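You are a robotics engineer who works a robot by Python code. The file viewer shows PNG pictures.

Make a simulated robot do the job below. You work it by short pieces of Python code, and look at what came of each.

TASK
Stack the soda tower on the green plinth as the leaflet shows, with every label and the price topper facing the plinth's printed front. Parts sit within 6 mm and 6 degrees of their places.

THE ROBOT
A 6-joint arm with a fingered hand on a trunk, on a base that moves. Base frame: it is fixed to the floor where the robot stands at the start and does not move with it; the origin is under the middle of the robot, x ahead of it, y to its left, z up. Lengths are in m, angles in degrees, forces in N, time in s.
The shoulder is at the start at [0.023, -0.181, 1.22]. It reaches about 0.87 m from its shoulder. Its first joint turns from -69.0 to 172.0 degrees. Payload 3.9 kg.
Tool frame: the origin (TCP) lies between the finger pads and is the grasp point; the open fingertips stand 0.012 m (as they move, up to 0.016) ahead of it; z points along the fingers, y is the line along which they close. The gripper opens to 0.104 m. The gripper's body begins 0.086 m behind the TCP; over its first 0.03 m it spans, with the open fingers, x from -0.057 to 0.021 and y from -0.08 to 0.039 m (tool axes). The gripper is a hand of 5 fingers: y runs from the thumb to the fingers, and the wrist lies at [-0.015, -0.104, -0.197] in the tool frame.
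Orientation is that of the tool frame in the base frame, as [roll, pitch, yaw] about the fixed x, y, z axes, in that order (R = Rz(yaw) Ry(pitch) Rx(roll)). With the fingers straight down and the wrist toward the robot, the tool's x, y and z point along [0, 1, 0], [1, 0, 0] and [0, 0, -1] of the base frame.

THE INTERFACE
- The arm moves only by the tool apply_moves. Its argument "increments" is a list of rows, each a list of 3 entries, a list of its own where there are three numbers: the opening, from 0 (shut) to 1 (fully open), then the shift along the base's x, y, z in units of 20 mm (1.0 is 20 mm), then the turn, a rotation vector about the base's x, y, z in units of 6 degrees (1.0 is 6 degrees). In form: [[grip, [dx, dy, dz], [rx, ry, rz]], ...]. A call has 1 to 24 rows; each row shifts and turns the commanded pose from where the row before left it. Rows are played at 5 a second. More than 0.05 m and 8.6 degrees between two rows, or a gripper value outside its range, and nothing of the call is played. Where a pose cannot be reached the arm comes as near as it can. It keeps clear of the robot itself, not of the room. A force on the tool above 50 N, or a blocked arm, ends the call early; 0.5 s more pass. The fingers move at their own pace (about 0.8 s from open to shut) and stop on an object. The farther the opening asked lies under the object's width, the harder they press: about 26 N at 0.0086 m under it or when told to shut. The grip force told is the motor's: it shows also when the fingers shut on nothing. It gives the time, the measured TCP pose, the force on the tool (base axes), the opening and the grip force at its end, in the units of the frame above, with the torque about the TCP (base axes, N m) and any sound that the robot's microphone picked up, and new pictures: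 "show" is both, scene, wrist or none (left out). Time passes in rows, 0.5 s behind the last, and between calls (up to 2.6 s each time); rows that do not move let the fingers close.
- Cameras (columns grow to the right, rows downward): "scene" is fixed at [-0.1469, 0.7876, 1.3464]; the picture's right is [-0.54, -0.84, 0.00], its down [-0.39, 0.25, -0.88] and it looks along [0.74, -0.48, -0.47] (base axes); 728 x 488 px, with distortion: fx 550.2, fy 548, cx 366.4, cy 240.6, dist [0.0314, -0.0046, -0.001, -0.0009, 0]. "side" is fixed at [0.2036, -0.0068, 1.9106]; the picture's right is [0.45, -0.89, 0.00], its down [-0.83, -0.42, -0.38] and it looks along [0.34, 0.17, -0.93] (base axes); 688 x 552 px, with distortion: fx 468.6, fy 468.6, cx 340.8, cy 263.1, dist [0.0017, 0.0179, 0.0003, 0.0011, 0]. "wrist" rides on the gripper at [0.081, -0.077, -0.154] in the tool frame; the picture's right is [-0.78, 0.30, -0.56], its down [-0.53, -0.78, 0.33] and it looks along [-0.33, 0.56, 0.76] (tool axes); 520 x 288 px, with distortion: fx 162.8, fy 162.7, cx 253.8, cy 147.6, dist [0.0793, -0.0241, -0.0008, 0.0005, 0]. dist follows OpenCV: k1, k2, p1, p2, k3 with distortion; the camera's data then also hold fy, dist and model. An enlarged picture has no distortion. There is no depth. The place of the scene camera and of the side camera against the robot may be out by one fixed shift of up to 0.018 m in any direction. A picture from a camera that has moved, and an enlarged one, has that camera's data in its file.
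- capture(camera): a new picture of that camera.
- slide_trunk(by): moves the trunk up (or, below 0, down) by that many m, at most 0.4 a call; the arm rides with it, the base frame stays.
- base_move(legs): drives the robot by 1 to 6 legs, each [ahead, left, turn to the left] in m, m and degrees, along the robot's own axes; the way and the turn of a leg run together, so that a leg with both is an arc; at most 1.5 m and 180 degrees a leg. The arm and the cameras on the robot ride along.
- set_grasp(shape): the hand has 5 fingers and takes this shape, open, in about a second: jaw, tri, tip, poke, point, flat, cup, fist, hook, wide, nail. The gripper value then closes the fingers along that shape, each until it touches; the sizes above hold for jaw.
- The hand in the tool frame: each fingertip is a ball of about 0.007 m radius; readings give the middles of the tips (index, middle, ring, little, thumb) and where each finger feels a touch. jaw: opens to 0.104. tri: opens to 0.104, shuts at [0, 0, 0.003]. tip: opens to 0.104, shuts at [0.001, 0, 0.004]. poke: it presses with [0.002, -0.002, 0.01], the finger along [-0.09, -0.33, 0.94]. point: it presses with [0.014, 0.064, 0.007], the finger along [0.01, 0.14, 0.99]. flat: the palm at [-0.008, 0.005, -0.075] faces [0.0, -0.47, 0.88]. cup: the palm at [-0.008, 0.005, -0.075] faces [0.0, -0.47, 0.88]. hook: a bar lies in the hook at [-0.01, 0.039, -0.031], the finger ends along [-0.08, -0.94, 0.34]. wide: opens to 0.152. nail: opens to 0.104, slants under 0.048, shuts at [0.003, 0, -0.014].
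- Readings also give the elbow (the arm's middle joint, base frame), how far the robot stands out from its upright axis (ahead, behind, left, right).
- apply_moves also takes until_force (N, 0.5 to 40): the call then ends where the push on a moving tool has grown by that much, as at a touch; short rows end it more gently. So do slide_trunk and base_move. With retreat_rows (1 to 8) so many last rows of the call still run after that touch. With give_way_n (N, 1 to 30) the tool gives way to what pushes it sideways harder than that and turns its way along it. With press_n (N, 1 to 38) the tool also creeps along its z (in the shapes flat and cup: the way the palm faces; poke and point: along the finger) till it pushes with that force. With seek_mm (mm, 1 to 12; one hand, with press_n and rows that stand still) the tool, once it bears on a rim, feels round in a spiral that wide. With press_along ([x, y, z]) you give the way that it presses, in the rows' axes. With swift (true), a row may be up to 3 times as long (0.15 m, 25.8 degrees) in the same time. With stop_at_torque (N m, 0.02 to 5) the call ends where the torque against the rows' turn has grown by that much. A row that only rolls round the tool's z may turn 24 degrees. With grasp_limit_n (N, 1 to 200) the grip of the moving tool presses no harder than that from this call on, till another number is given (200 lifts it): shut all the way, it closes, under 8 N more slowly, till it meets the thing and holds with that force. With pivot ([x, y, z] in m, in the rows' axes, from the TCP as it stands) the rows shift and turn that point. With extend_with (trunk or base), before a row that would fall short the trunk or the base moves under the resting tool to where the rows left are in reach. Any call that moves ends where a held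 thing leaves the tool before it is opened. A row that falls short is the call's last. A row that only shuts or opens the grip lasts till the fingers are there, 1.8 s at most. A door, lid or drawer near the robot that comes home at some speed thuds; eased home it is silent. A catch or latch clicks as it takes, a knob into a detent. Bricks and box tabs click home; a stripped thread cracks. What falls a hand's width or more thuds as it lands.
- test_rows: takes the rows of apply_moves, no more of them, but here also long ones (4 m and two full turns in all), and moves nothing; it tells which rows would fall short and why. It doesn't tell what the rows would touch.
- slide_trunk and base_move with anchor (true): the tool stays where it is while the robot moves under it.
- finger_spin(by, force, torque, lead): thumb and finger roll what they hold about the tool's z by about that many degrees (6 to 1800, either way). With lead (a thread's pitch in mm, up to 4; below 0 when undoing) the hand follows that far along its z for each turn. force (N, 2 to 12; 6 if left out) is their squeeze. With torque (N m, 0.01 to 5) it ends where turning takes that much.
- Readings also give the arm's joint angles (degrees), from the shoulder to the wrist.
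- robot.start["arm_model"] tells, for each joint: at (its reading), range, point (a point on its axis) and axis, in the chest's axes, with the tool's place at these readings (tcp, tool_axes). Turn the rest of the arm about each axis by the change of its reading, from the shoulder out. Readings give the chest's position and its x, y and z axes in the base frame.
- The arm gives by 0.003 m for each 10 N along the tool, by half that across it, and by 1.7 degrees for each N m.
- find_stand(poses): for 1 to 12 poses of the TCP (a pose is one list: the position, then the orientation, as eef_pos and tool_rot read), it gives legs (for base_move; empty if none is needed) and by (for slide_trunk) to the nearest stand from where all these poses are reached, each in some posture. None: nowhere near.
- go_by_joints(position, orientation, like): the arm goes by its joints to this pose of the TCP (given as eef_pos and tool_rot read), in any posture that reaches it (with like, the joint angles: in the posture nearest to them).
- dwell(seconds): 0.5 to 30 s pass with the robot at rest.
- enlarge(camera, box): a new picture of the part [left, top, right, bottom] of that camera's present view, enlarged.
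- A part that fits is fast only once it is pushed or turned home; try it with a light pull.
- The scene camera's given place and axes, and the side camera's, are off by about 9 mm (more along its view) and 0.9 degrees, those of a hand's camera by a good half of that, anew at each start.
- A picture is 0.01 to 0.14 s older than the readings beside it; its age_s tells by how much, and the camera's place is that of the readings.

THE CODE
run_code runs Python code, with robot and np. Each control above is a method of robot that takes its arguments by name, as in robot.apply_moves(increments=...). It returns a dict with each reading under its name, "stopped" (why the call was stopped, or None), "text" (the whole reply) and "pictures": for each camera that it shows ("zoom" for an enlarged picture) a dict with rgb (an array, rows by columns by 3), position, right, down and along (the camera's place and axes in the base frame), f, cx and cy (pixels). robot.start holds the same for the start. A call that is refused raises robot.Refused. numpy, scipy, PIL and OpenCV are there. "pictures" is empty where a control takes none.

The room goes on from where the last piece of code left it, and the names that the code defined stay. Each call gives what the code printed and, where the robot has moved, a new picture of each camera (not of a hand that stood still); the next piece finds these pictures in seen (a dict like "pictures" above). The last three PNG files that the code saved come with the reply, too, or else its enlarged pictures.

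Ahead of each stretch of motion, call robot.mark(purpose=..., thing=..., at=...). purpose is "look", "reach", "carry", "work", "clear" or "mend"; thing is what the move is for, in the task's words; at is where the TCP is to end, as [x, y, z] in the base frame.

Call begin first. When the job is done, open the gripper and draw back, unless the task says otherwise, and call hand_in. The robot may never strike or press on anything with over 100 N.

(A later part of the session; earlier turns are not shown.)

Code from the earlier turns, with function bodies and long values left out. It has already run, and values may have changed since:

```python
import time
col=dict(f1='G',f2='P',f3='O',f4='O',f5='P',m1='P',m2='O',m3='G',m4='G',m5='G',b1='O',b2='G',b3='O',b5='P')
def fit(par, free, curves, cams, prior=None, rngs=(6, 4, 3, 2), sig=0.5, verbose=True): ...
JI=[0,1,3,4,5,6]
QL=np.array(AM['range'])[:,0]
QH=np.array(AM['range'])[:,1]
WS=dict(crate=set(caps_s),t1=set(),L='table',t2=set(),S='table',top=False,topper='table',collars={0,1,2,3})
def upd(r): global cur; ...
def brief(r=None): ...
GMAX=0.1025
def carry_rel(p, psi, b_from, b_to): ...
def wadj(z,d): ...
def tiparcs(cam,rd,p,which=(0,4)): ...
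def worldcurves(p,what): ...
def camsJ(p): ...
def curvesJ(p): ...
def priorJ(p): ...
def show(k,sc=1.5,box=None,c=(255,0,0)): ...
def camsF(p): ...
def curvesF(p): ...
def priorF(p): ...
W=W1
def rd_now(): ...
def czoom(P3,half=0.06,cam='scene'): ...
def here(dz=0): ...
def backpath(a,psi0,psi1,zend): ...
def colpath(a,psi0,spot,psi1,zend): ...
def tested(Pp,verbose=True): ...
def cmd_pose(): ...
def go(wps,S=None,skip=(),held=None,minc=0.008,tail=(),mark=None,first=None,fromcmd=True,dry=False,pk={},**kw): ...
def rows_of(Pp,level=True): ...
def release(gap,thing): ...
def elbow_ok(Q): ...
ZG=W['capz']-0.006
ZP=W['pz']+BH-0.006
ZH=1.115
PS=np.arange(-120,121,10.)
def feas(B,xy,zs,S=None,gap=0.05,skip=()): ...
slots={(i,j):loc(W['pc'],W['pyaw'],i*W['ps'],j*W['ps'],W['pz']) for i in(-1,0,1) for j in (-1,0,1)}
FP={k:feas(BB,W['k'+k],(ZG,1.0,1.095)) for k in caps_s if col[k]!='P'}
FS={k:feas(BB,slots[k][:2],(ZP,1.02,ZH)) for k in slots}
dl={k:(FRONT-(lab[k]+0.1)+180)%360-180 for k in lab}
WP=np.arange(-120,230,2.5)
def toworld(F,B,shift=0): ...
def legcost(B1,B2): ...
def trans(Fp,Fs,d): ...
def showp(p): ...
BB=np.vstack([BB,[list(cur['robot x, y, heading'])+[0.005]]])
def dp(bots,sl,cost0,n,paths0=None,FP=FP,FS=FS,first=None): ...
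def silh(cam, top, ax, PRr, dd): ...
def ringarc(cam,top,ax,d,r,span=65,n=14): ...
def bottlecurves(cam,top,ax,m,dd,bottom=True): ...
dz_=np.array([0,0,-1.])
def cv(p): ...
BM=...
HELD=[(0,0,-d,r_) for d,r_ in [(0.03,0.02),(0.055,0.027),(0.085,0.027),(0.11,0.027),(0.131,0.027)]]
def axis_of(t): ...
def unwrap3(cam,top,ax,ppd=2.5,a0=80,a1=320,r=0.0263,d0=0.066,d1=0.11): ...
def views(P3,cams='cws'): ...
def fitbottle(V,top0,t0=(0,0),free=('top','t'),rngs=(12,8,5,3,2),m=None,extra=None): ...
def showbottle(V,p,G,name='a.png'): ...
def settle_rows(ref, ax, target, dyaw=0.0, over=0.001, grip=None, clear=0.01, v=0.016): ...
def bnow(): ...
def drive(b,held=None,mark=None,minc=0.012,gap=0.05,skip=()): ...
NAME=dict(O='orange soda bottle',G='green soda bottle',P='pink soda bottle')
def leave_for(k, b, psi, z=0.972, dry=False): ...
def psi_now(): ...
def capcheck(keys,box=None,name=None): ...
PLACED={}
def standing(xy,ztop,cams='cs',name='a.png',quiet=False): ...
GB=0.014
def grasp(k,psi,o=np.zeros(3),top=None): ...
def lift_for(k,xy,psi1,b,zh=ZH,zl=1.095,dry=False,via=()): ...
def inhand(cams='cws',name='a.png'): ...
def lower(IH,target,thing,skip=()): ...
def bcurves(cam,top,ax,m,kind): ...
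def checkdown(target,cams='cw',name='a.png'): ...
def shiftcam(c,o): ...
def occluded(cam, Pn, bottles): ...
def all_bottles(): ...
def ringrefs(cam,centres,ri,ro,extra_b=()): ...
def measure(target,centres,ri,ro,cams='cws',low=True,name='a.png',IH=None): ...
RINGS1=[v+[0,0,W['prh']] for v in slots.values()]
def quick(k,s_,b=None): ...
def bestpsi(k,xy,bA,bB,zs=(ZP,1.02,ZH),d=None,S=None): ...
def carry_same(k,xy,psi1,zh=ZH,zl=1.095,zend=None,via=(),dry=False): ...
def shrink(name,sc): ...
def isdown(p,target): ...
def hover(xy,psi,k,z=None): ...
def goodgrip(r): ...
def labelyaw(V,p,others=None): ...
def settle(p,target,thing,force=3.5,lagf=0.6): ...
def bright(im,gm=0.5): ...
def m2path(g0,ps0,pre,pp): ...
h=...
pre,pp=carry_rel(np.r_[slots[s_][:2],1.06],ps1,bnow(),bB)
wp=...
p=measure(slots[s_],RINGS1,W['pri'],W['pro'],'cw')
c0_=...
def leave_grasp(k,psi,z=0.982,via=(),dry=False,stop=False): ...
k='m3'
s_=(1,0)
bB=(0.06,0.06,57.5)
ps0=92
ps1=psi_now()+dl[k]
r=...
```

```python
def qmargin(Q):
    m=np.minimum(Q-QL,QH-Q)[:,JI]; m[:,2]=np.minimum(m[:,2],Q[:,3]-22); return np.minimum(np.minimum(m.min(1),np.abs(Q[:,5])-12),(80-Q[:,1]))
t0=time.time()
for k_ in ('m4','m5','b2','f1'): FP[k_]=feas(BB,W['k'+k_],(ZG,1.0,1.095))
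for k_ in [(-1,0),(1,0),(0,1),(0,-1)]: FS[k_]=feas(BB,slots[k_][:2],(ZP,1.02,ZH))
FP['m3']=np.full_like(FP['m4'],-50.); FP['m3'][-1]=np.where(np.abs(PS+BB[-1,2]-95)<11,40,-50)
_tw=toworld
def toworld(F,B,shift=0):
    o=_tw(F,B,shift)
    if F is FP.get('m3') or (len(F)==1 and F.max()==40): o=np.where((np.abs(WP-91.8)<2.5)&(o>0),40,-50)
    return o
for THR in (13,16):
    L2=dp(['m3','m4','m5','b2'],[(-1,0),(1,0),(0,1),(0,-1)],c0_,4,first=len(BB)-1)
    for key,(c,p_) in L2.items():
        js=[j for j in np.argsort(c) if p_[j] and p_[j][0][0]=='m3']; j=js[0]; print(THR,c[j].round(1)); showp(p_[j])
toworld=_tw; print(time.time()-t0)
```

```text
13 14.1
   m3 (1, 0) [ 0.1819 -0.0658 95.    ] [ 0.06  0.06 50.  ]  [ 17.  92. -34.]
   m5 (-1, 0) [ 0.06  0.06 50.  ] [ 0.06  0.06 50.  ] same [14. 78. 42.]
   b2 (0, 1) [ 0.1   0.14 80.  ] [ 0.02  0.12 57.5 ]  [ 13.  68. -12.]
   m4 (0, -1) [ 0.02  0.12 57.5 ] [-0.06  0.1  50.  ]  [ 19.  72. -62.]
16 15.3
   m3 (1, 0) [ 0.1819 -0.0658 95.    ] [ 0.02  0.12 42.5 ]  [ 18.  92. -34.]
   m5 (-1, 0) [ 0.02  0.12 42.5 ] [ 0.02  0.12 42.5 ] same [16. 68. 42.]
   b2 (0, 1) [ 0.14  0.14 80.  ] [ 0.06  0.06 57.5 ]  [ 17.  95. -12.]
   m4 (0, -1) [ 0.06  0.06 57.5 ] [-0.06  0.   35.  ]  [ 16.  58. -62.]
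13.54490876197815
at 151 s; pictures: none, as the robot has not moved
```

```python
bB=(0.02,0.113,42.5)
r=lift_for(k,slots[s_][:2],ps1,bB)
if goodgrip(r): r=drive(bB,held=HELD,mark=('carry',NAME[col[k]],np.r_[slots[s_][:2],ZH]))
if goodgrip(r):
    IH=inhand('cw',name='b.png'); shrink('b.png',0.5)
    r=hover(slots[s_][:2],ps1-np.mean(list(IH['ly'].values()) or [0]),k)
if goodgrip(r): p=measure(slots[s_],RINGS1,W['pri'],W['pro'],'cw',low=False,IH=IH); shrink('a.png',0.7)
```

```text
rows 13 IK True qmargin 18 dq/row 10 qend [30, 32, 108, 42, -97, -2] {'arm': (0.025, 'm4', 0, 31), 'tips': (0.026, 'm4', 0, 2), 'held': (0.02, 'm4', 0, 1)}
t 154.6 tcp [0.4721, 0.4863, 1.1165] rot [-179.7, -0.1, -159.3] psi 110.7 F [0.2, 0.0, -2.6] gap 0.0213 gf 20.4 q [30.7, 31.0, 0.0, 108.0, 40.6, -98.8, -1.9] base [0.1819, -0.0658, 95.0] ch [0.1888, -0.0899, 1.3447]  
    ['touch: [[0.0067, 0.0151, 0.0039], [-0.0065, 0.0131, 0.0047], -, -, [0.0007, -0.0143, 0.002]]', "joints allow a turn about the tool's z of: [100.0, -50.0]"]
   target [  0.4745   0.487    1.115  110.7646] err [-0.0024 -0.0007  0.0015]
  base leg [  0.112   0.223 -52.5  ] tcp end [0.632 0.219 1.118] {'arm': (0.113, (-1, -1), 3, 5), 'tips': (0.164, (1, 1), 17, 1), 'held': (0.018, (1, 1), 15, 4), 'base': 0.041}
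t 157.8 tcp [0.627, 0.2318, 1.1169] rot [-179.6, -0.2, 149.6] psi 59.6 F [-0.7, 0.1, -1.6] gap 0.0211 gf 19.8 q [30.9, 30.9, 0.0, 107.9, 40.6, -98.9, -1.9] base [0.0171, 0.1185, 43.9] ch [-0.0008, 0.0943, 1.3452]  
    ['touch: [[0.0068, 0.0144, 0.0041], [-0.0063, 0.013, 0.0054], -, -, [0.0004, -0.0147, 0.0033]]']
top-tcp [-0.0008 -0.0003  0.0034] tilt [-0.35 -0.64] bottom [0.6252 0.2297 0.9579] label {'cL': 1.7, 'wL': 3.2, 'wR': 2.2}
  rows 8 IK True qmargin 17 dq/row 5 qend [16, 27, 96, 34, -75, -9] {'arm': (0.036, (1, 1), 16, 37), 'tips': (0.034, (1, 1), 16, 0), 'held': (0.024, (1, 1), 9, 4)}
t 159.8 tcp [0.6369, 0.2176, 0.9541] rot [-179.6, -0.4, 146.0] psi 56.0 F [0.2, 0.5, -2.8] gap 0.0211 gf 20.9 q [16.4, 26.8, 0.0, 96.4, 33.6, -75.9, -8.7] base [0.0171, 0.1185, 43.9] ch [-0.0007, 0.0935, 1.3464]  
    ['touch: [[0.0073, 0.0155, 0.0041], [-0.0058, 0.0128, 0.0049], -, -, [-0.0004, -0.0143, 0.0032]]', "joints allow a turn about the tool's z of: [160.0, -90.0]"]
   target [ 0.6367  0.2174  0.953  55.8979] err [0.0002 0.0002 0.0011]
   o [-0.   0.2 -0.3] [-0.04  0.16  0.05] cmd-meas [-0.2 -0.4 -1.2] tilt [-0.85 -0.78] bottom-target [-2.8 -2.3 16.8] label {'cL': -2.1, 'wL': -0.8, 'wR': -1.3}
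at 160 s; pictures: scene, wrist, side, b.png, a.png
```

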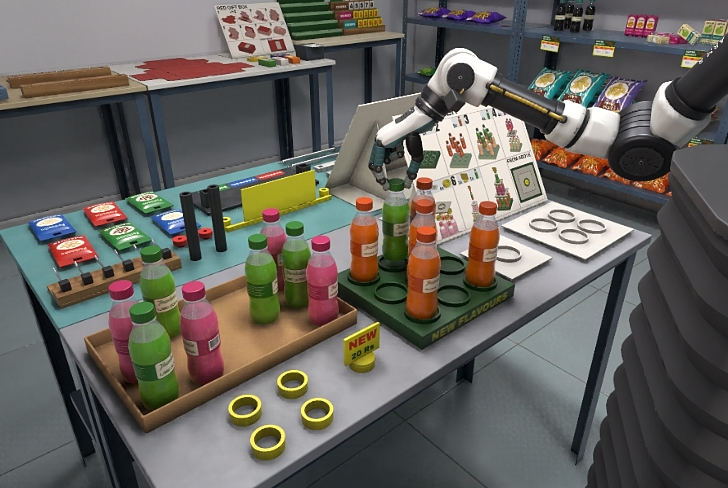

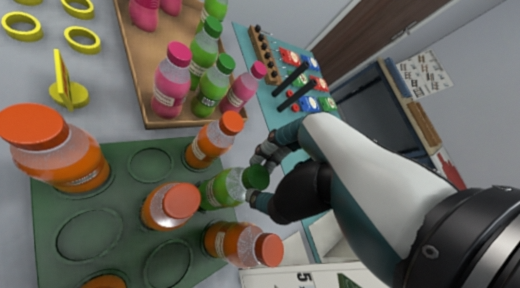

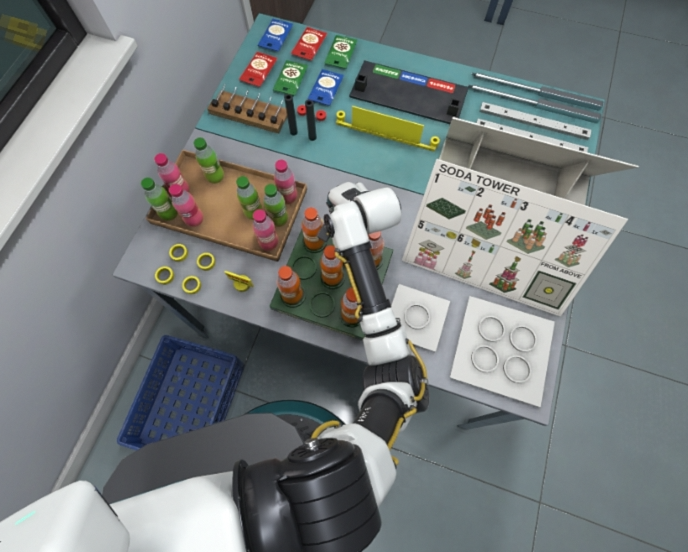

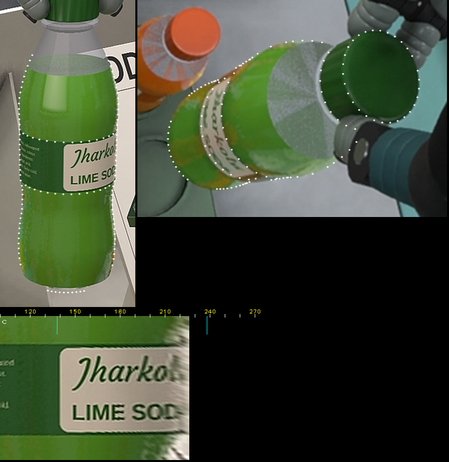

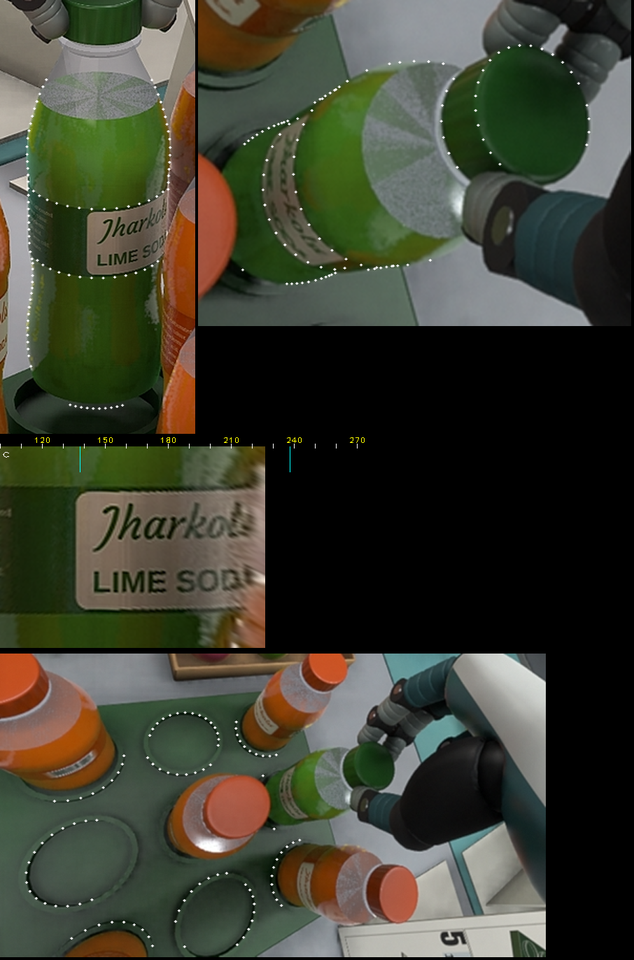

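```python
BM['db']=0.1605
settle(p,slots[s_],NAME[col[k]],lagf=0.5)
p=measure(slots[s_],RINGS1,W['pri'],W['pro'],'cw'); ok_=isdown(p,slots[s_]); print(ok_)
if ok_:
    WS['t1']=WS['t1']|{s_}
    k='m5'; s_=(-1,0); ps0=bestpsi(k,slots[s_][:2],bnow(),bnow())
    r=leave_grasp(k,ps0)
    if goodgrip(r):
        ps=psi_now(); ps1=ps+dl[k]
        r=carry_same(k,slots[s_][:2],ps1,zl=1.10,via=[dict(p=[0.60,0.33,ZH],psi=ps+0.55*dl[k],b=0.06)],dry=True)
shrink('a.png',0.45)
```

```text
settled: tcp [0.6369, 0.2185, 0.9375] aim [0.6374 0.218  0.9359] F [-0.1, -0.4, -0.2] stop
   o [-0.2  0.5  0.1] [-0.05  0.08  0.15] cmd-meas [ 0.3 -1.1 -0.9] tilt [-0.13 -0.17] bottom-target [-0.3 -0.5 -0.5] label {'cL': -1.8, 'wL': -0.6, 'wR': -1.3}
True
m5 psi0 65.0 score 17.4 range [52.5 72.5]
  rows 13 IK True qmargin 21 dq/row 9 qend [48, 3, 43, 18, -58, -28] {'arm': (0.016, (1, 0), 0, 37), 'tips': (0.006, (1, 0), 3, 2)}
t 166.9 tcp [0.6488, 0.422, 0.9129] rot [-179.9, -0.1, 155.2] psi 65.2 F [-0.2, 0.4, -0.9] gap 0.0215 gf 23.1 q [47.0, 2.7, 0.0, 45.9, 17.8, -59.2, -27.4] base [0.0171, 0.1185, 43.9] ch [-0.0011, 0.096, 1.3474]  
    ['touch: [[0.0062, 0.0147, 0.0038], [-0.0074, 0.0142, 0.0046], -, -, [0.0005, -0.0143, 0.0019]]', "joints allow a turn about the tool's z of: [80.0, -20.0]"]
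   target [ 0.6502  0.4214  0.9108 65.    ] err [-0.0014  0.0006  0.0021]
  rows 21 IK True qmargin 7 dq/row 11 qend [2, 37, 116, 67, -85, -43] {'arm': (0.023, 'm4', 0, 37), 'tips': (0.028, 'm4', 2, 0), 'held': (0.019, 'f5', 7, 4)}
NOT RUN
at 167 s; pictures: scene, wrist, side, a.png
```

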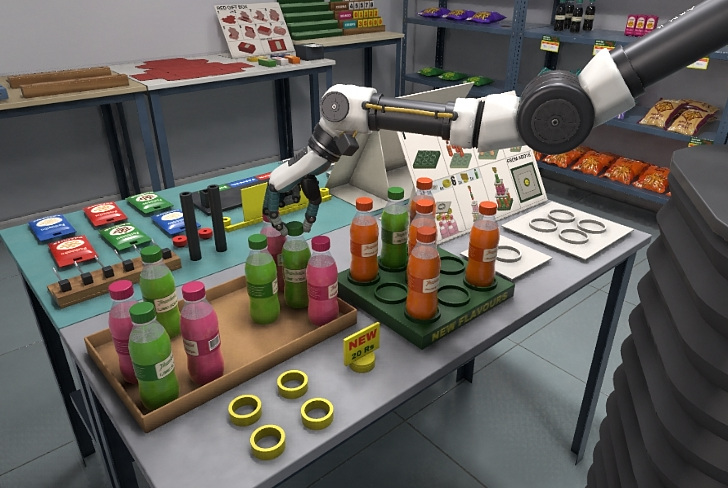

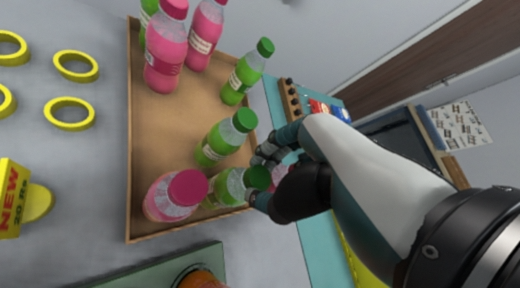

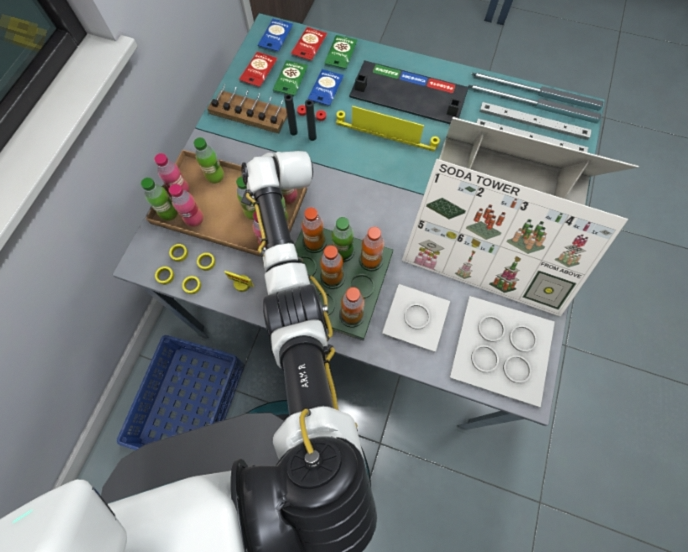

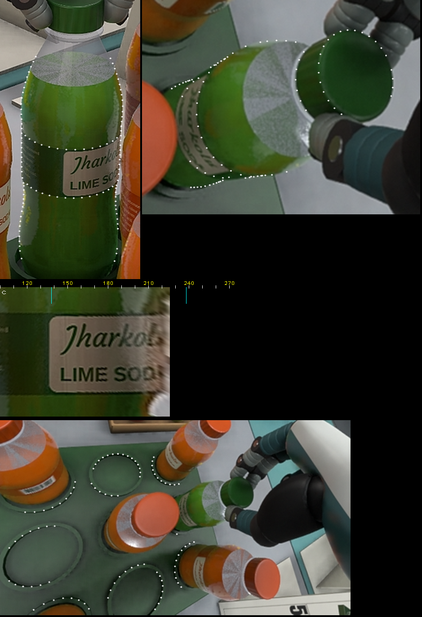

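```python
r=carry_same(k,slots[s_][:2],ps1,zl=1.105,zh=1.119,zend=ZP+0.019,via=[dict(p=[0.605,0.33,1.12],psi=ps+0.6*dl[k],b=0.06)])
if goodgrip(r):
    p=measure(slots[s_],RINGS1,W['pri'],W['pro'],'cws',low=False); shrink('a.png',0.6)
```

```text
rows 21 IK True qmargin 7 dq/row 11 qend [2, 37, 116, 67, -85, -43] {'arm': (0.023, 'm4', 0, 37), 'tips': (0.028, 'm4', 2, 0), 'held': (0.019, 'f5', 7, 4)}
t 172.2 tcp [0.483, 0.1971, 0.955] rot [180.0, -0.4, -162.6] psi 107.4 F [0.3, -0.6, -1.6] gap 0.0214 gf 21.6 q [3.0, 35.3, 0.0, 115.9, 65.5, -87.4, -42.4] base [0.0171, 0.1185, 43.9] ch [-0.0012, 0.0932, 1.3461]  
    ['touch: [[0.0071, 0.0139, 0.0028], [-0.0067, 0.0136, 0.0028], -, -, [-0.0005, -0.0155, 0.0022]]', "joints allow a turn about the tool's z of: [80.0, -40.0]"]
   target [  0.4821   0.1955   0.955  107.4647] err [ 0.0009  0.0016 -0.    ]
   o [-2.2 -1.6 -0.6] [-0.04 -0.13  0.1 ] cmd-meas [-0.7 -1.2  0.4] tilt [-0.25 -0.08] bottom-target [ 1.5  0.3 16.7] label {'cL': -2.1, 'sR': -1.3, 'wR': -0.6}
at 172 s; pictures: scene, wrist, side, a.png
```

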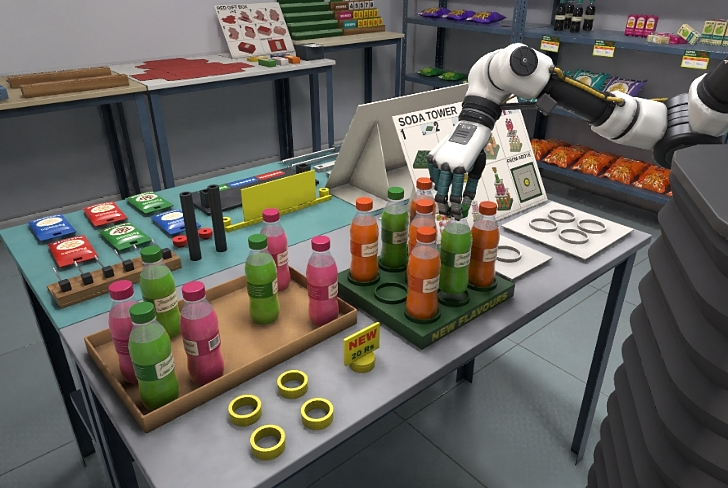

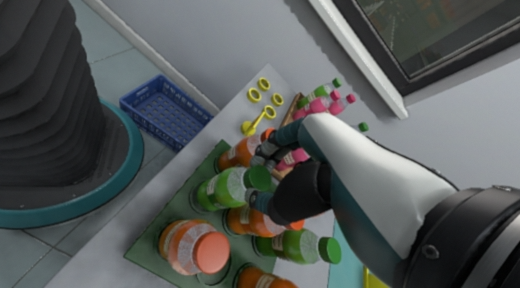

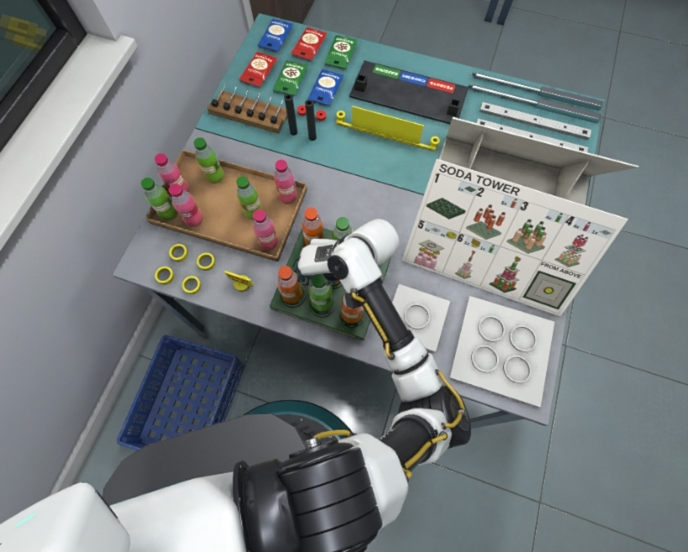

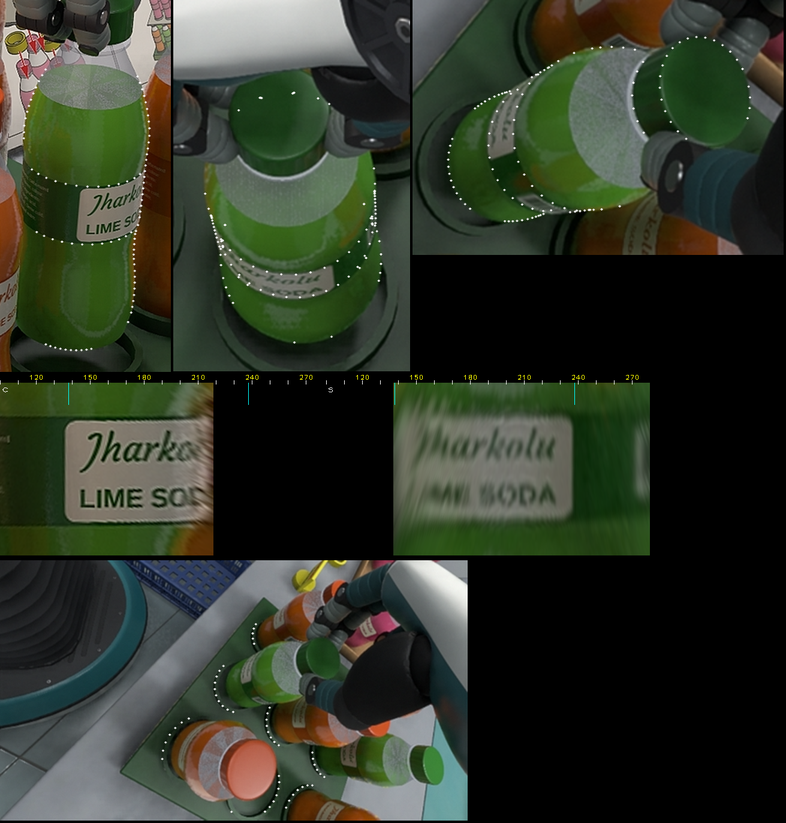

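```python
settle(p,slots[s_],NAME[col[k]],lagf=0.5)
p=measure(slots[s_],RINGS1,W['pri'],W['pro'],'cws'); ok_=isdown(p,slots[s_]); print(ok_); r=None
if ok_:
    WS['t1']=WS['t1']|{s_}
    k='b2'; s_=(0,1); bA=(0.14,0.138,80); bB=(0.06,0.06,57.5); ps0=bestpsi(k,slots[s_][:2],bA,bB)
    r=leave_for(k,bA,ps0,z=0.985)
    if r: r=drive(bA,mark=('reach',NAME[col[k]],np.r_[W['k'+k],0.98]))
    if r:
        o=capcheck(['b2','m1','f2']); print('cap offset',o)
        r=grasp(k,ps0,o*0.5); ps1=psi_now()+dl[k]
    if goodgrip(r): r=lift_for(k,slots[s_][:2],ps1,bB,zh=1.118)
    if goodgrip(r): r=drive(bB,held=HELD,mark=('carry',NAME[col[k]],np.r_[slots[s_][:2],ZH]))
    if goodgrip(r): r=hover(slots[s_][:2],ps1,k)
    if goodgrip(r): p=measure(slots[s_],RINGS1,W['pri'],W['pro'],'cw',low=False)
shrink('a.png',0.6)
```

```text
settled: tcp [0.4807, 0.1953, 0.9368] aim [0.4812 0.1971 0.9368] F [-0.4, 1.1, -0.3] no stop
   o [-2.5  0.2 -1. ] [ 0.1  -0.05  0.02] cmd-meas [-0.4  0.9  0.5] tilt [-0.12  0.59] bottom-target [-0.7  0.6 -0.4] label {'cL': -1.1, 'sR': -0.1, 'wR': 0.2}
True
b2 psi0 92.5 score 16.1 range [82.5 97.5]
  rows 12 IK True qmargin 27 dq/row 11 qend [43, 28, 59, 38, -71, -28] {'arm': (0.016, (-1, 1), 0, 40), 'tips': (0.005, (-1, 0), 0, 2)}
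t 178.5 tcp [0.7628, 0.2099, 0.9849] rot [179.8, 0.0, 146.7] psi 56.7 F [-0.5, 0.3, 0.1] gap 0.0475 gf 0.1 q [41.4, 28.9, 0.0, 61.0, 38.5, -71.7, -27.4] base [0.0171, 0.1185, 43.9] ch [0.0, 0.0934, 1.3458]  
    ["joints allow a turn about the tool's z of: [110.0, -20.0]"]
   target [ 0.7626  0.2118  0.985  56.4   ] err [ 0.0002 -0.0019 -0.0001]
  base leg [ 0.076 -0.101 36.1  ] tcp end [0.687 0.65  0.987] {'arm': (0.08, 'b2', 18, 37), 'tips': (0.06, 'b2', 19, 1), 'base': 0.035}
t 180.7 tcp [0.6847, 0.6529, 0.9849] rot [179.8, 0.0, -177.0] psi 93.0 F [-0.3, -1.1, 0.6] gap 0.0475 gf 0.1 q [41.3, 28.9, 0.0, 61.3, 38.6, -71.7, -27.3] base [0.1423, 0.1342, 80.0] ch [0.1398, 0.1084, 1.3453]  
cap offset [ 0.0021 -0.0009  0.0002]
  rows 5 IK True qmargin 23 dq/row 4 qend [43, 26, 45, 40, -60, -36] {'arm': (0.055, 'm1', 10, 37), 'tips': (0.056, 'm1', 10, 0)}
t 184.2 tcp [0.6902, 0.6527, 0.9101] rot [179.9, -0.1, -177.6] psi 92.4 F [-0.2, -0.1, 0.1] gap 0.0202 gf 13.7 q [42.9, 26.4, 0.0, 45.9, 39.5, -60.3, -35.5] base [0.1423, 0.1342, 79.9] ch [0.1408, 0.1089, 1.3451]  
    ['touch: [[0.0086, 0.0143, 0.0042], [-0.0064, 0.0112, 0.0032], -, -, [-0.0006, -0.0142, 0.0031]]', "joints allow a turn about the tool's z of: [90.0, -10.0]"]
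   target [ 0.6882  0.6523  0.9109 92.5   ] err [ 0.002   0.0004 -0.0008]
  rows 14 IK True qmargin 17 dq/row 13 qend [18, 41, 127, 52, -96, 7] {'arm': (0.059, 'm1', 0, 37), 'tips': (0.06, 'm1', 0, 0), 'held': (0.051, 'f2', 20, 4)}
t 188.3 tcp [0.5068, 0.5267, 1.12] rot [179.9, 0.3, -167.0] psi 103.0 F [0.1, 0.4, -3.2] gap 0.0195 gf 15.8 q [18.4, 39.9, 0.0, 127.3, 51.3, -97.2, 6.7] base [0.1423, 0.1342, 79.9] ch [0.1402, 0.1074, 1.3458]  
    ['touch: [[0.0082, 0.0157, 0.0042], [-0.0073, 0.0108, 0.0029], -, -, [0.0004, -0.014, 0.0029]]', "joints allow a turn about the tool's z of: [80.0, -60.0]"]
   target [  0.5086   0.5272   1.118  102.9644] err [-0.0018 -0.0005  0.002 ]
  base leg [ -0.1    0.05 -22.4 ] tcp end [0.544 0.283 1.121] {'arm': (0.112, (0, 0), 0, 5), 'tips': (0.171, (0, 0), 20, 2), 'held': (0.048, (-1, 1), 20, 4), 'base': 0.045}
t 190.3 tcp [0.5454, 0.2804, 1.119] rot [179.9, 0.3, 170.7] psi 80.7 F [-0.1, 0.3, -2.4] gap 0.0201 gf 17.2 q [18.3, 40.1, 0.0, 127.4, 51.4, -97.0, 6.9] base [0.0578, 0.0629, 57.6] ch [0.0458, 0.0345, 1.3466]  
    ['touch: [[0.0088, 0.0141, 0.0044], [-0.0067, 0.0109, 0.0027], -, -, [0.0007, -0.0137, 0.0038]]']
  rows 7 IK True qmargin 18 dq/row 4 qend [4, 27, 113, 37, -78, -11] {'arm': (0.04, (0, 0), 14, 31), 'tips': (0.033, (0, 0), 14, 2), 'held': (0.024, (0, 0), 8, 4)}
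t 192.9 tcp [0.5488, 0.2823, 0.9553] rot [179.9, 0.3, 170.7] psi 80.7 F [0.2, 0.1, -3.2] gap 0.0201 gf 17.0 q [4.0, 26.9, 0.0, 114.2, 36.4, -78.8, -10.4] base [0.0579, 0.0629, 57.6] ch [0.0474, 0.0343, 1.3471]  
    ['touch: [[0.0091, 0.0139, 0.0031], [-0.0062, 0.0099, 0.0022], -, -, [0.0004, -0.0136, 0.003]]', "joints allow a turn about the tool's z of: [130.0, -70.0]"]
   target [ 0.5484  0.2837  0.953  80.5644] err [ 0.0004 -0.0014  0.0023]
   o [ 0.3 -0.2 -2.2] [0.09 0.09 0.2 ] cmd-meas [-0.3  1.1 -1.6] tilt [ 0.17 -1.19] bottom-target [-2.5 -4.7 17.6] label {'cL': 3.2, 'wR': 4.4}
at 193 s; pictures: scene, wrist, side, a.png
```

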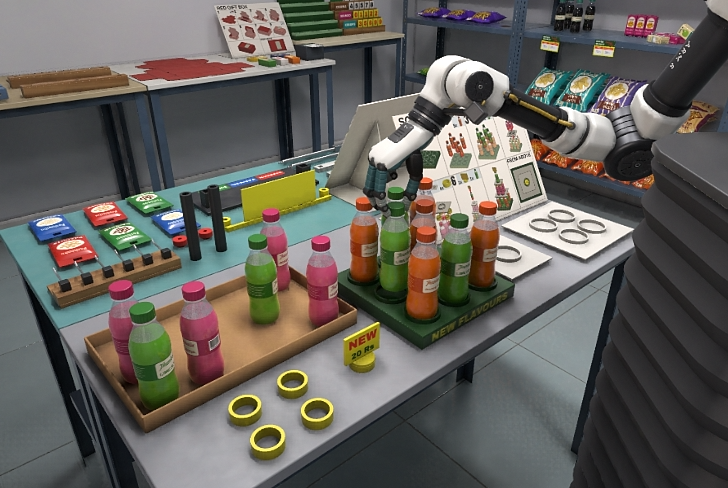

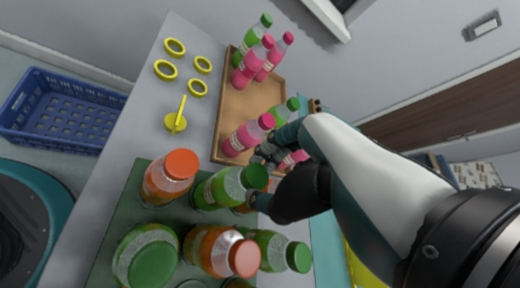

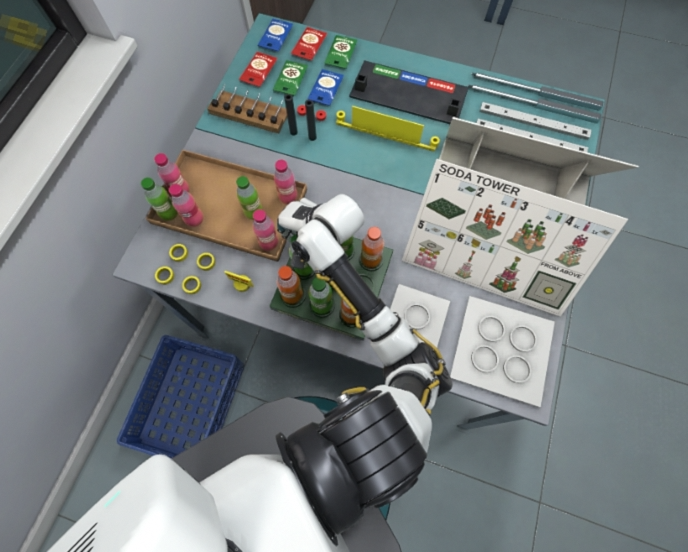

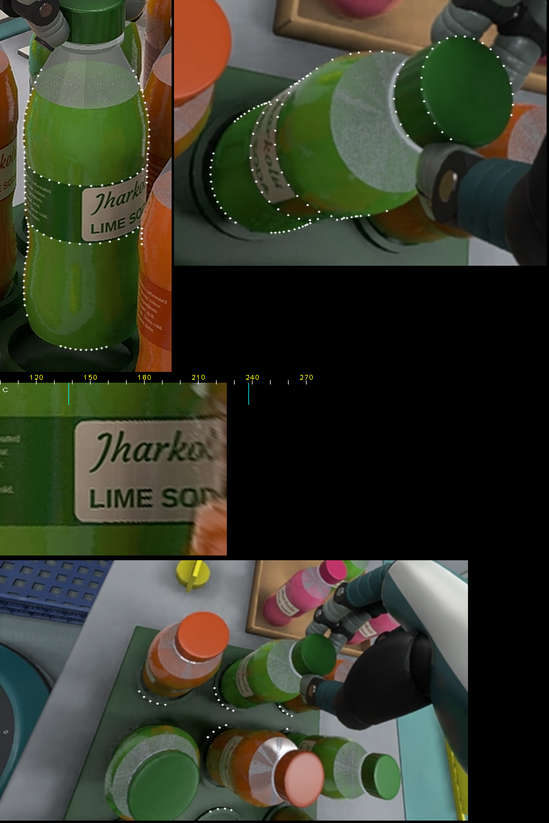

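```python
settle(p,slots[s_],NAME[col[k]],lagf=0.5)
p=measure(slots[s_],RINGS1,W['pri'],W['pro'],'cw'); ok_=isdown(p,slots[s_]) and abs(np.mean(list(p['ly'].values())))<2.5; print(ok_); r=None
if ok_:
    WS['t1']=WS['t1']|{s_}
    k='m4'; s_=(0,-1); bB=(-0.06,0.0,35); ps0=bestpsi(k,slots[s_][:2],bnow(),bB)
    r=leave_grasp(k,ps0); ps1=psi_now()+dl[k]
    if goodgrip(r): r=lift_for(k,slots[s_][:2],ps1,bB,zh=1.119)
    if goodgrip(r): r=drive(bB,held=HELD,mark=('carry',NAME[col[k]],np.r_[slots[s_][:2],ZH]))
    if goodgrip(r):
        IH=inhand('cw',name='b.png'); shrink('b.png',0.45)
        r=hover(slots[s_][:2],ps1,k)
    if goodgrip(r): p=measure(slots[s_],RINGS1,W['pri'],W['pro'],'cw',low=False,IH=IH)
shrink('a.png',0.6)
```

```text
settled: tcp [0.5515, 0.2838, 0.9354] aim [0.5519 0.283  0.9362] F [0.6, -1.3, -1.0] stop
   o [ 0.4 -0.2 -0.9] [ 0.11 -0.2   0.11] cmd-meas [0.2 0.4 0.2] tilt [ 0.12 -0.22] bottom-target [-0.  -1.6 -1.1] label {'cL': -4.6, 'wR': -3.8}
False
at 195 s; pictures: scene, wrist, side, a.png
```

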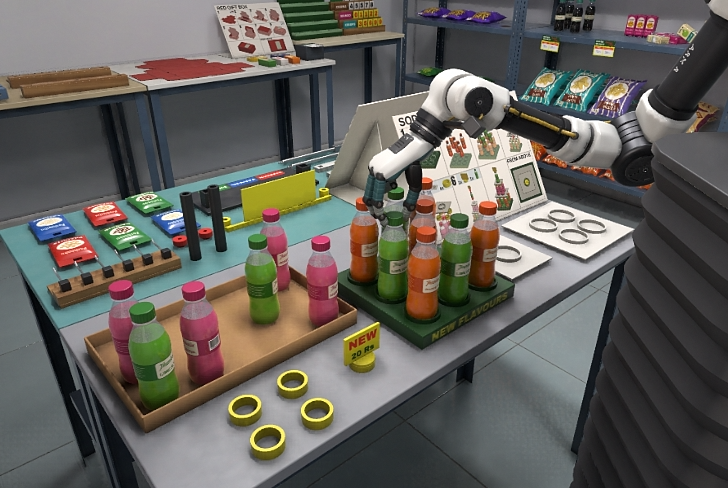

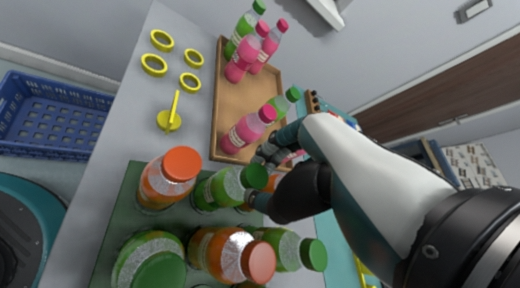

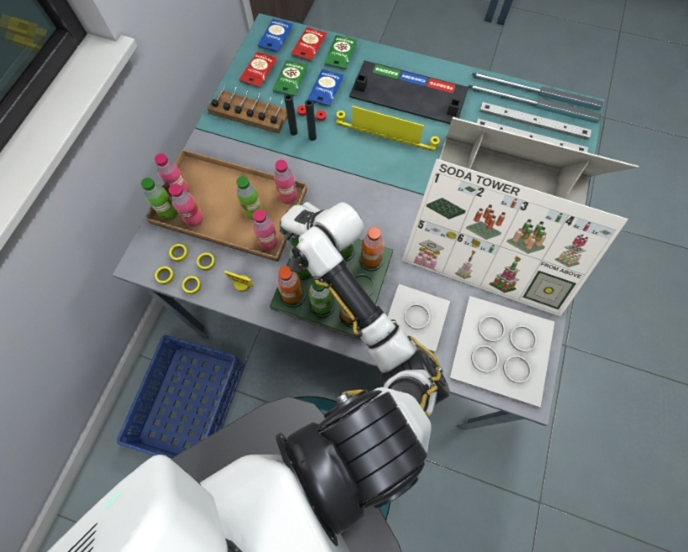

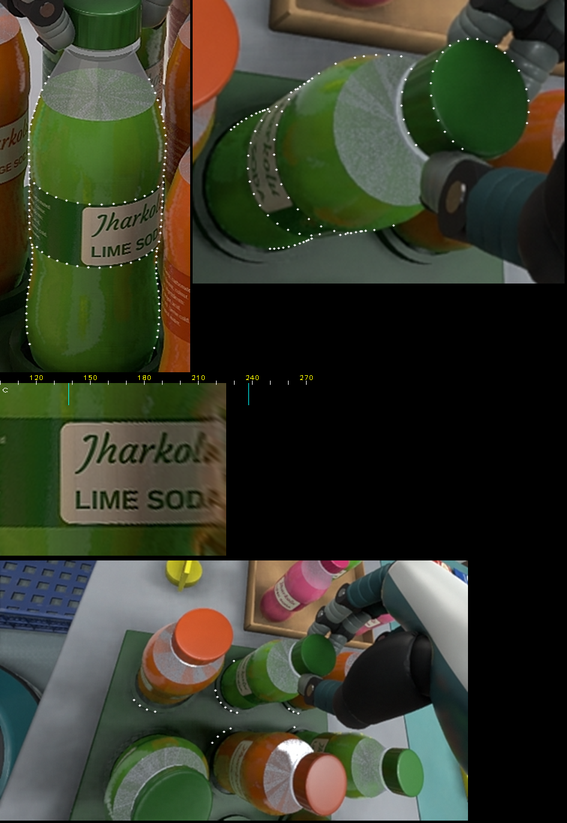

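```python
brief()
robot.mark(purpose='mend',thing=NAME[col[k]],at=here().tolist())
g_=GB/GMAX
r=upd(robot.apply_moves(increments=[[g_,[0,0.02,0.03],[0,0,2.1/6]],[g_,[0,0.02,-0.03],[0,0,2.1/6]]])); brief()
p=measure(slots[s_],RINGS1,W['pri'],W['pro'],'cw'); shrink('a.png',0.5)
```

```text
t 194.9 tcp [0.5515, 0.2838, 0.9354] rot [179.0, 0.0, 166.8] psi 76.8 F [0.6, -1.3, -1.0] gap 0.02 gf 14.8 q [2.3, 25.0, 0.0, 112.4, 32.8, -74.8, -8.7] base [0.0579, 0.0629, 57.6] ch [0.0473, 0.0342, 1.3471] STOP: stopped in row 5: the force on the tool changed by as much as was asked; the commanded pose now lies on the row's line, as far along as the tool got
    ['touch: [[0.0069, 0.015, 0.0041], [-0.0059, 0.0115, 0.0046], -, -, [0.0014, -0.0146, 0.0031]]', "joints allow a turn about the tool's z of: [130.0, -80.0]", "stopped in row 5: the force on the tool changed by as much as was asked; the commanded pose now lies on the row's line, as far along as the tool got"]
t 195.8 tcp [0.5527, 0.2852, 0.9373] rot [179.0, -0.2, 170.7] psi 80.7 F [0.5, 0.2, -1.5] gap 0.0186 gf 17.5 q [3.0, 26.3, 0.0, 111.4, 36.7, -74.9, -12.4] base [0.0579, 0.0629, 57.6] ch [0.0473, 0.0343, 1.3471]  
    ['touch: [[0.0073, 0.0133, 0.0053], [-0.006, 0.0097, 0.004], -, -, [-0.0005, -0.0153, 0.003]]', "joints allow a turn about the tool's z of: [140.0, -80.0]"]
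   o [-0.9 -0.3 -1.9] [ 0.02 -0.04  0.19] cmd-meas [-1.1 -0.2 -1.5] tilt [ 0.02 -0.1 ] bottom-target [ 0.4  0.1 -0.8] label {'cL': 1.4, 'wR': 2.9}
at 196 s; pictures: scene, wrist, side, a.png
```

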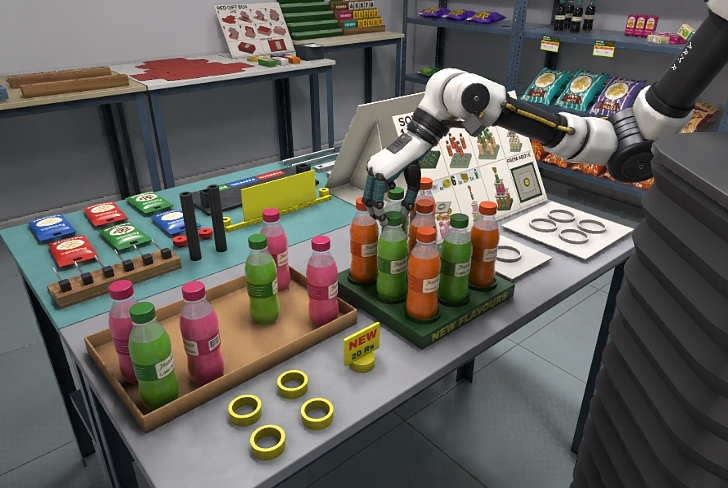

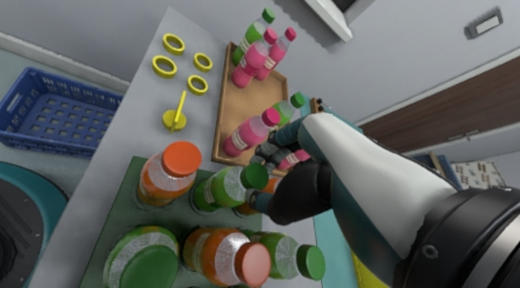

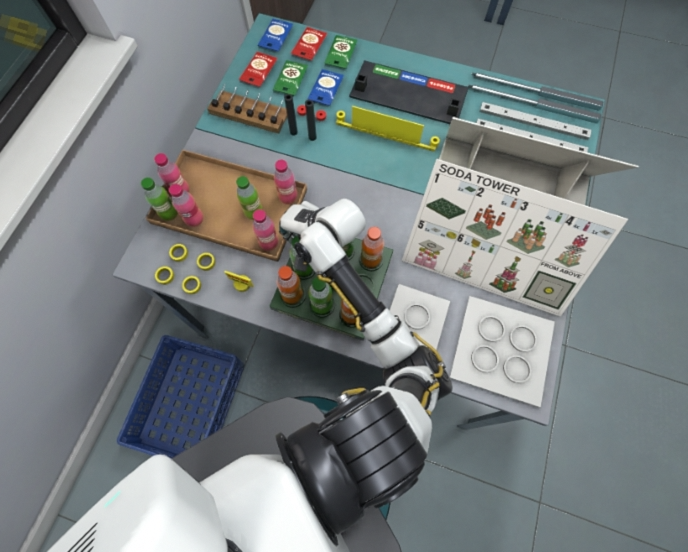

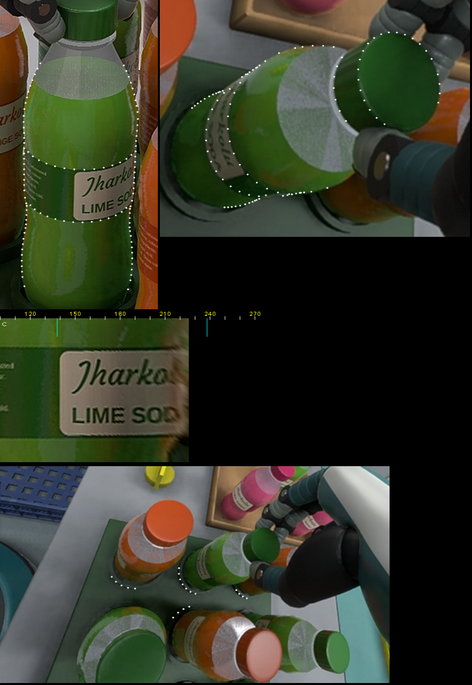

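```python
def standing(xy,ztop,cams='cs',name=None,quiet=False):
    V=views(np.r_[xy,ztop-0.08],cams); p=dict(BM); p.update(top=np.r_[xy,ztop]); top0=p['top'].copy()
    others=[b_ for b_ in all_bottles() if np.linalg.norm(b_-top0)>0.02]
    def raw(p,c_):
        o,ok=silh(c_,p['top'],dz_,p['PR'],np.linspace(0.04,0.14,30)); return [o[0],o[1],ringarc(c_,p['top'],dz_,0.0005,0.015,170,30),ringarc(c_,p['top'],dz_,0.0143,0.0153,60,10),ringarc(c_,p['top'],dz_,p['dl0'],p['rl0'])]
    mk={k_:[~occluded(c_,x[0],others) for x in raw(p,c_)] for k_,c_ in V.items()}
    cv=lambda p:[(k_,x[0][m],x[1][m]) for k_,c_ in V.items() for x,m in zip(raw(p,c_),mk[k_])]
    p,G=fit(p,['top'],cv,lambda p:V,lambda q:(q['top']-top0)/[0.004,0.004,0.0005],rngs=(8,5,3,2),sig=0.7,verbose=False); p['t']=np.zeros(2)
    if name: showbottle(V,p,G,name)
    ly=labelyaw(V,p,others)
    if not quiet: print('standing',p['top'],'off mm',((p['top']-top0)*1000).round(1),'label',ly)
    return p['top']
WS['t1']=WS['t1']|{s_}
k='m4'; s_=(0,-1); bB=(-0.06,0.0,35); ps0=bestpsi(k,slots[s_][:2],bnow(),bB)
r=leave_grasp(k,ps0); ps1=psi_now()+dl[k]
for q_ in [(0,1),(-1,1),(-1,0)]: PLACED[q_]=standing(slots[q_][:2],0.9418,'cs',name='a.png' if q_==(0,1) else None)
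shrink('a.png',0.5)
```

```text
m4 psi0 57.5 score 17.2 range [35. 70.]
  rows 14 IK True qmargin 20 dq/row 12 qend [47, 3, 42, 4, -52, -3] {'arm': (0.016, (0, 1), 0, 37), 'tips': (0.004, (0, 1), 3, 2)}
t 202.0 tcp [0.6386, 0.4937, 0.9104] rot [179.8, 0.4, 147.9] psi 57.9 F [-0.8, 0.3, -0.6] gap 0.0207 gf 13.1 q [45.5, 2.9, 0.0, 45.4, 3.3, -53.6, -2.6] base [0.0579, 0.0629, 57.6] ch [0.0469, 0.0374, 1.3459]  
    ['touch: [[0.0083, 0.0141, 0.0037], [-0.0068, 0.0128, 0.0045], -, -, [0.0, -0.0152, 0.0034]]', "joints allow a turn about the tool's z of: [50.0, -30.0]"]
   target [ 0.6383  0.4944  0.9108 57.5   ] err [ 0.0003 -0.0007 -0.0004]
standing [0.5485 0.2837 0.9416] off mm [ 0.   0.  -0.2] label {'cL': 2.7, 'sR': 3.4}
standing [0.4713 0.2742 0.9415] off mm [ 0.1  1.4 -0.3] label {'cL': 1.7}
standing [0.4816 0.196  0.9417] off mm [-0.6  0.4 -0.1] label {'cL': -0.8, 'sR': -3.1}
at 202 s; pictures: scene, wrist, side, a.png
```

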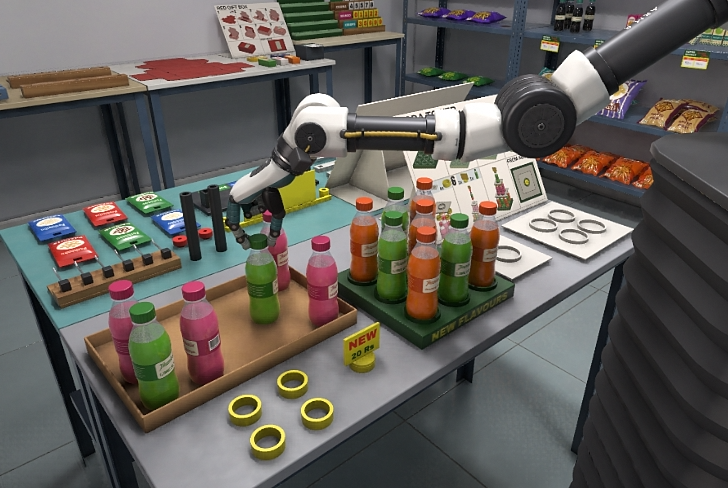

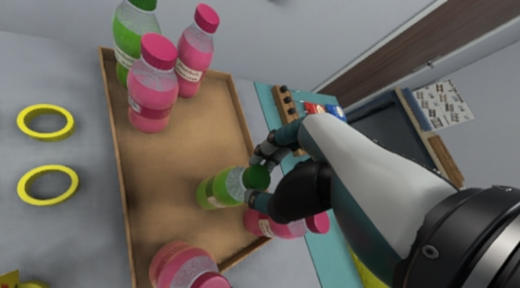

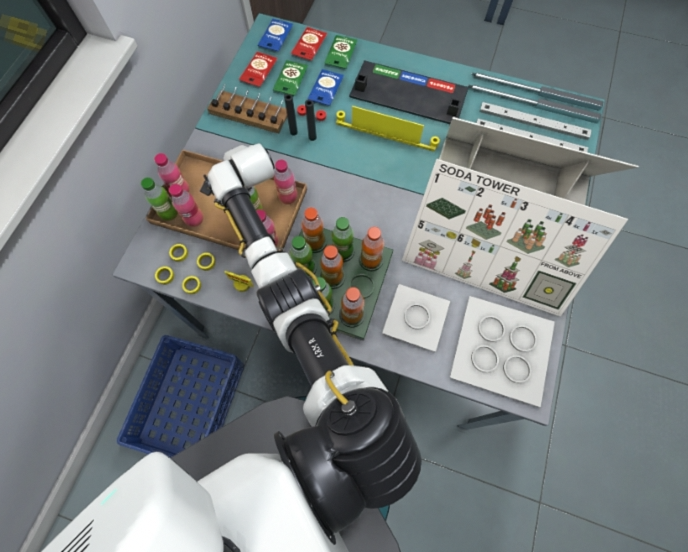

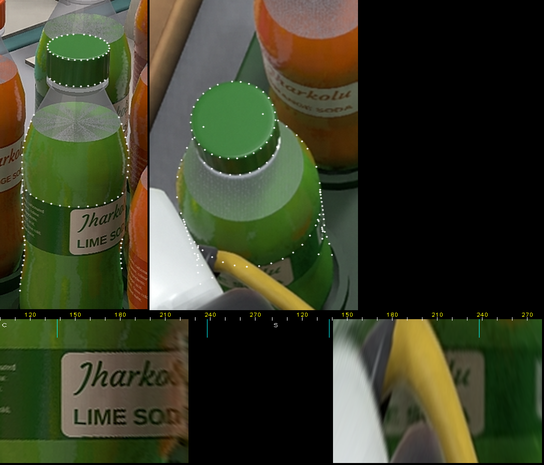

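```python
r=lift_for(k,slots[s_][:2],ps1,bB,zh=1.119)
if goodgrip(r): r=drive(bB,held=HELD,mark=('carry',NAME[col[k]],np.r_[slots[s_][:2],ZH]))
if goodgrip(r):
    IH=inhand('cw',name='b.png'); shrink('b.png',0.45)
    r=hover(slots[s_][:2],psi_now()-np.mean(list(IH['ly'].values()) or [0]),k)
if goodgrip(r): p=measure(slots[s_],RINGS1,W['pri'],W['pro'],'cw',low=False,IH=IH); shrink('a.png',0.6)
```

```text
rows 12 IK True qmargin 17 dq/row 6 qend [44, -5, 85, -28, -98, 30] {'arm': (0.05, 'f5', 0, 31), 'tips': (0.054, 'f5', 0, 2), 'held': (0.044, 'f5', 20, 4)}
t 204.9 tcp [0.5896, 0.4227, 1.1194] rot [179.8, -0.1, 107.9] psi 17.9 F [-0.1, -0.1, -2.5] gap 0.0202 gf 18.3 q [43.7, -5.9, 0.0, 85.8, -29.0, -98.6, 30.4] base [0.0579, 0.0629, 57.6] ch [0.0464, 0.0376, 1.3459]  
    ['touch: [[0.0078, 0.0127, 0.0039], [-0.0068, 0.0137, 0.0037], -, -, [-0.0001, -0.0147, 0.0027]]', "joints allow a turn about the tool's z of: [60.0, -120.0]"]
   target [ 0.5902  0.4244  1.119  18.1659] err [-0.0006 -0.0017  0.0004]
  base leg [ -0.128   0.042 -22.6  ] tcp end [0.567 0.13  1.121] {'arm': (0.175, (-1, 0), 0, 5), 'tips': (0.168, (1, 1), 8, 1), 'held': (0.022, (0, 0), 15, 4), 'base': 0.098}
t 207.2 tcp [0.5701, 0.1276, 1.1187] rot [179.9, 0.1, 85.5] psi -4.5 F [-0.7, -0.6, -2.8] gap 0.0201 gf 17.9 q [43.9, -5.9, 0.0, 85.4, -28.9, -98.7, 30.3] base [-0.0583, -0.0016, 35.1] ch [-0.0814, -0.0186, 1.3456]  
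    ['touch: [[0.0072, 0.0124, 0.0042], [-0.0077, 0.0128, 0.0042], -, -, [0.0, -0.0156, 0.0027]]']
top-tcp [-0.0012  0.0016  0.0067] tilt [ 0.34 -0.36] bottom [0.5698 0.1282 0.9629] label {'cL': 0.7, 'wL': 0.4}
  rows 7 IK True qmargin 17 dq/row 5 qend [31, -5, 74, -28, -76, 41] {'arm': (0.032, (1, -1), 14, 37), 'tips': (0.032, (1, -1), 14, 0), 'held': (0.024, (-1, -1), 8, 4)}
t 208.9 tcp [0.57, 0.1291, 0.9548] rot [-179.9, 0.2, 85.0] psi -5.0 F [0.6, 0.9, -3.4] gap 0.0201 gf 18.9 q [31.0, -5.1, 0.0, 74.0, -29.0, -77.0, 41.1] base [-0.0582, -0.0015, 35.1] ch [-0.0814, -0.0188, 1.3456]  
    ['touch: [[0.0068, 0.014, 0.0034], [-0.0068, 0.014, 0.0036], -, -, [0.0012, -0.0157, 0.0035]]', "joints allow a turn about the tool's z of: [70.0, -120.0]"]
   target [ 0.5703  0.1292  0.953  -5.0498] err [-0.0003 -0.0001  0.0018]
   o [ 1.6 -1.4  0.8] [-0.19 -0.03 -0.08] cmd-meas [ 0.6  0.2 -2.2] tilt [-0.48 -0.25] bottom-target [ 1.2 -1.5 17.2] label {'wL': -2.3}
at 209 s; pictures: scene, wrist, side, b.png, a.png
```

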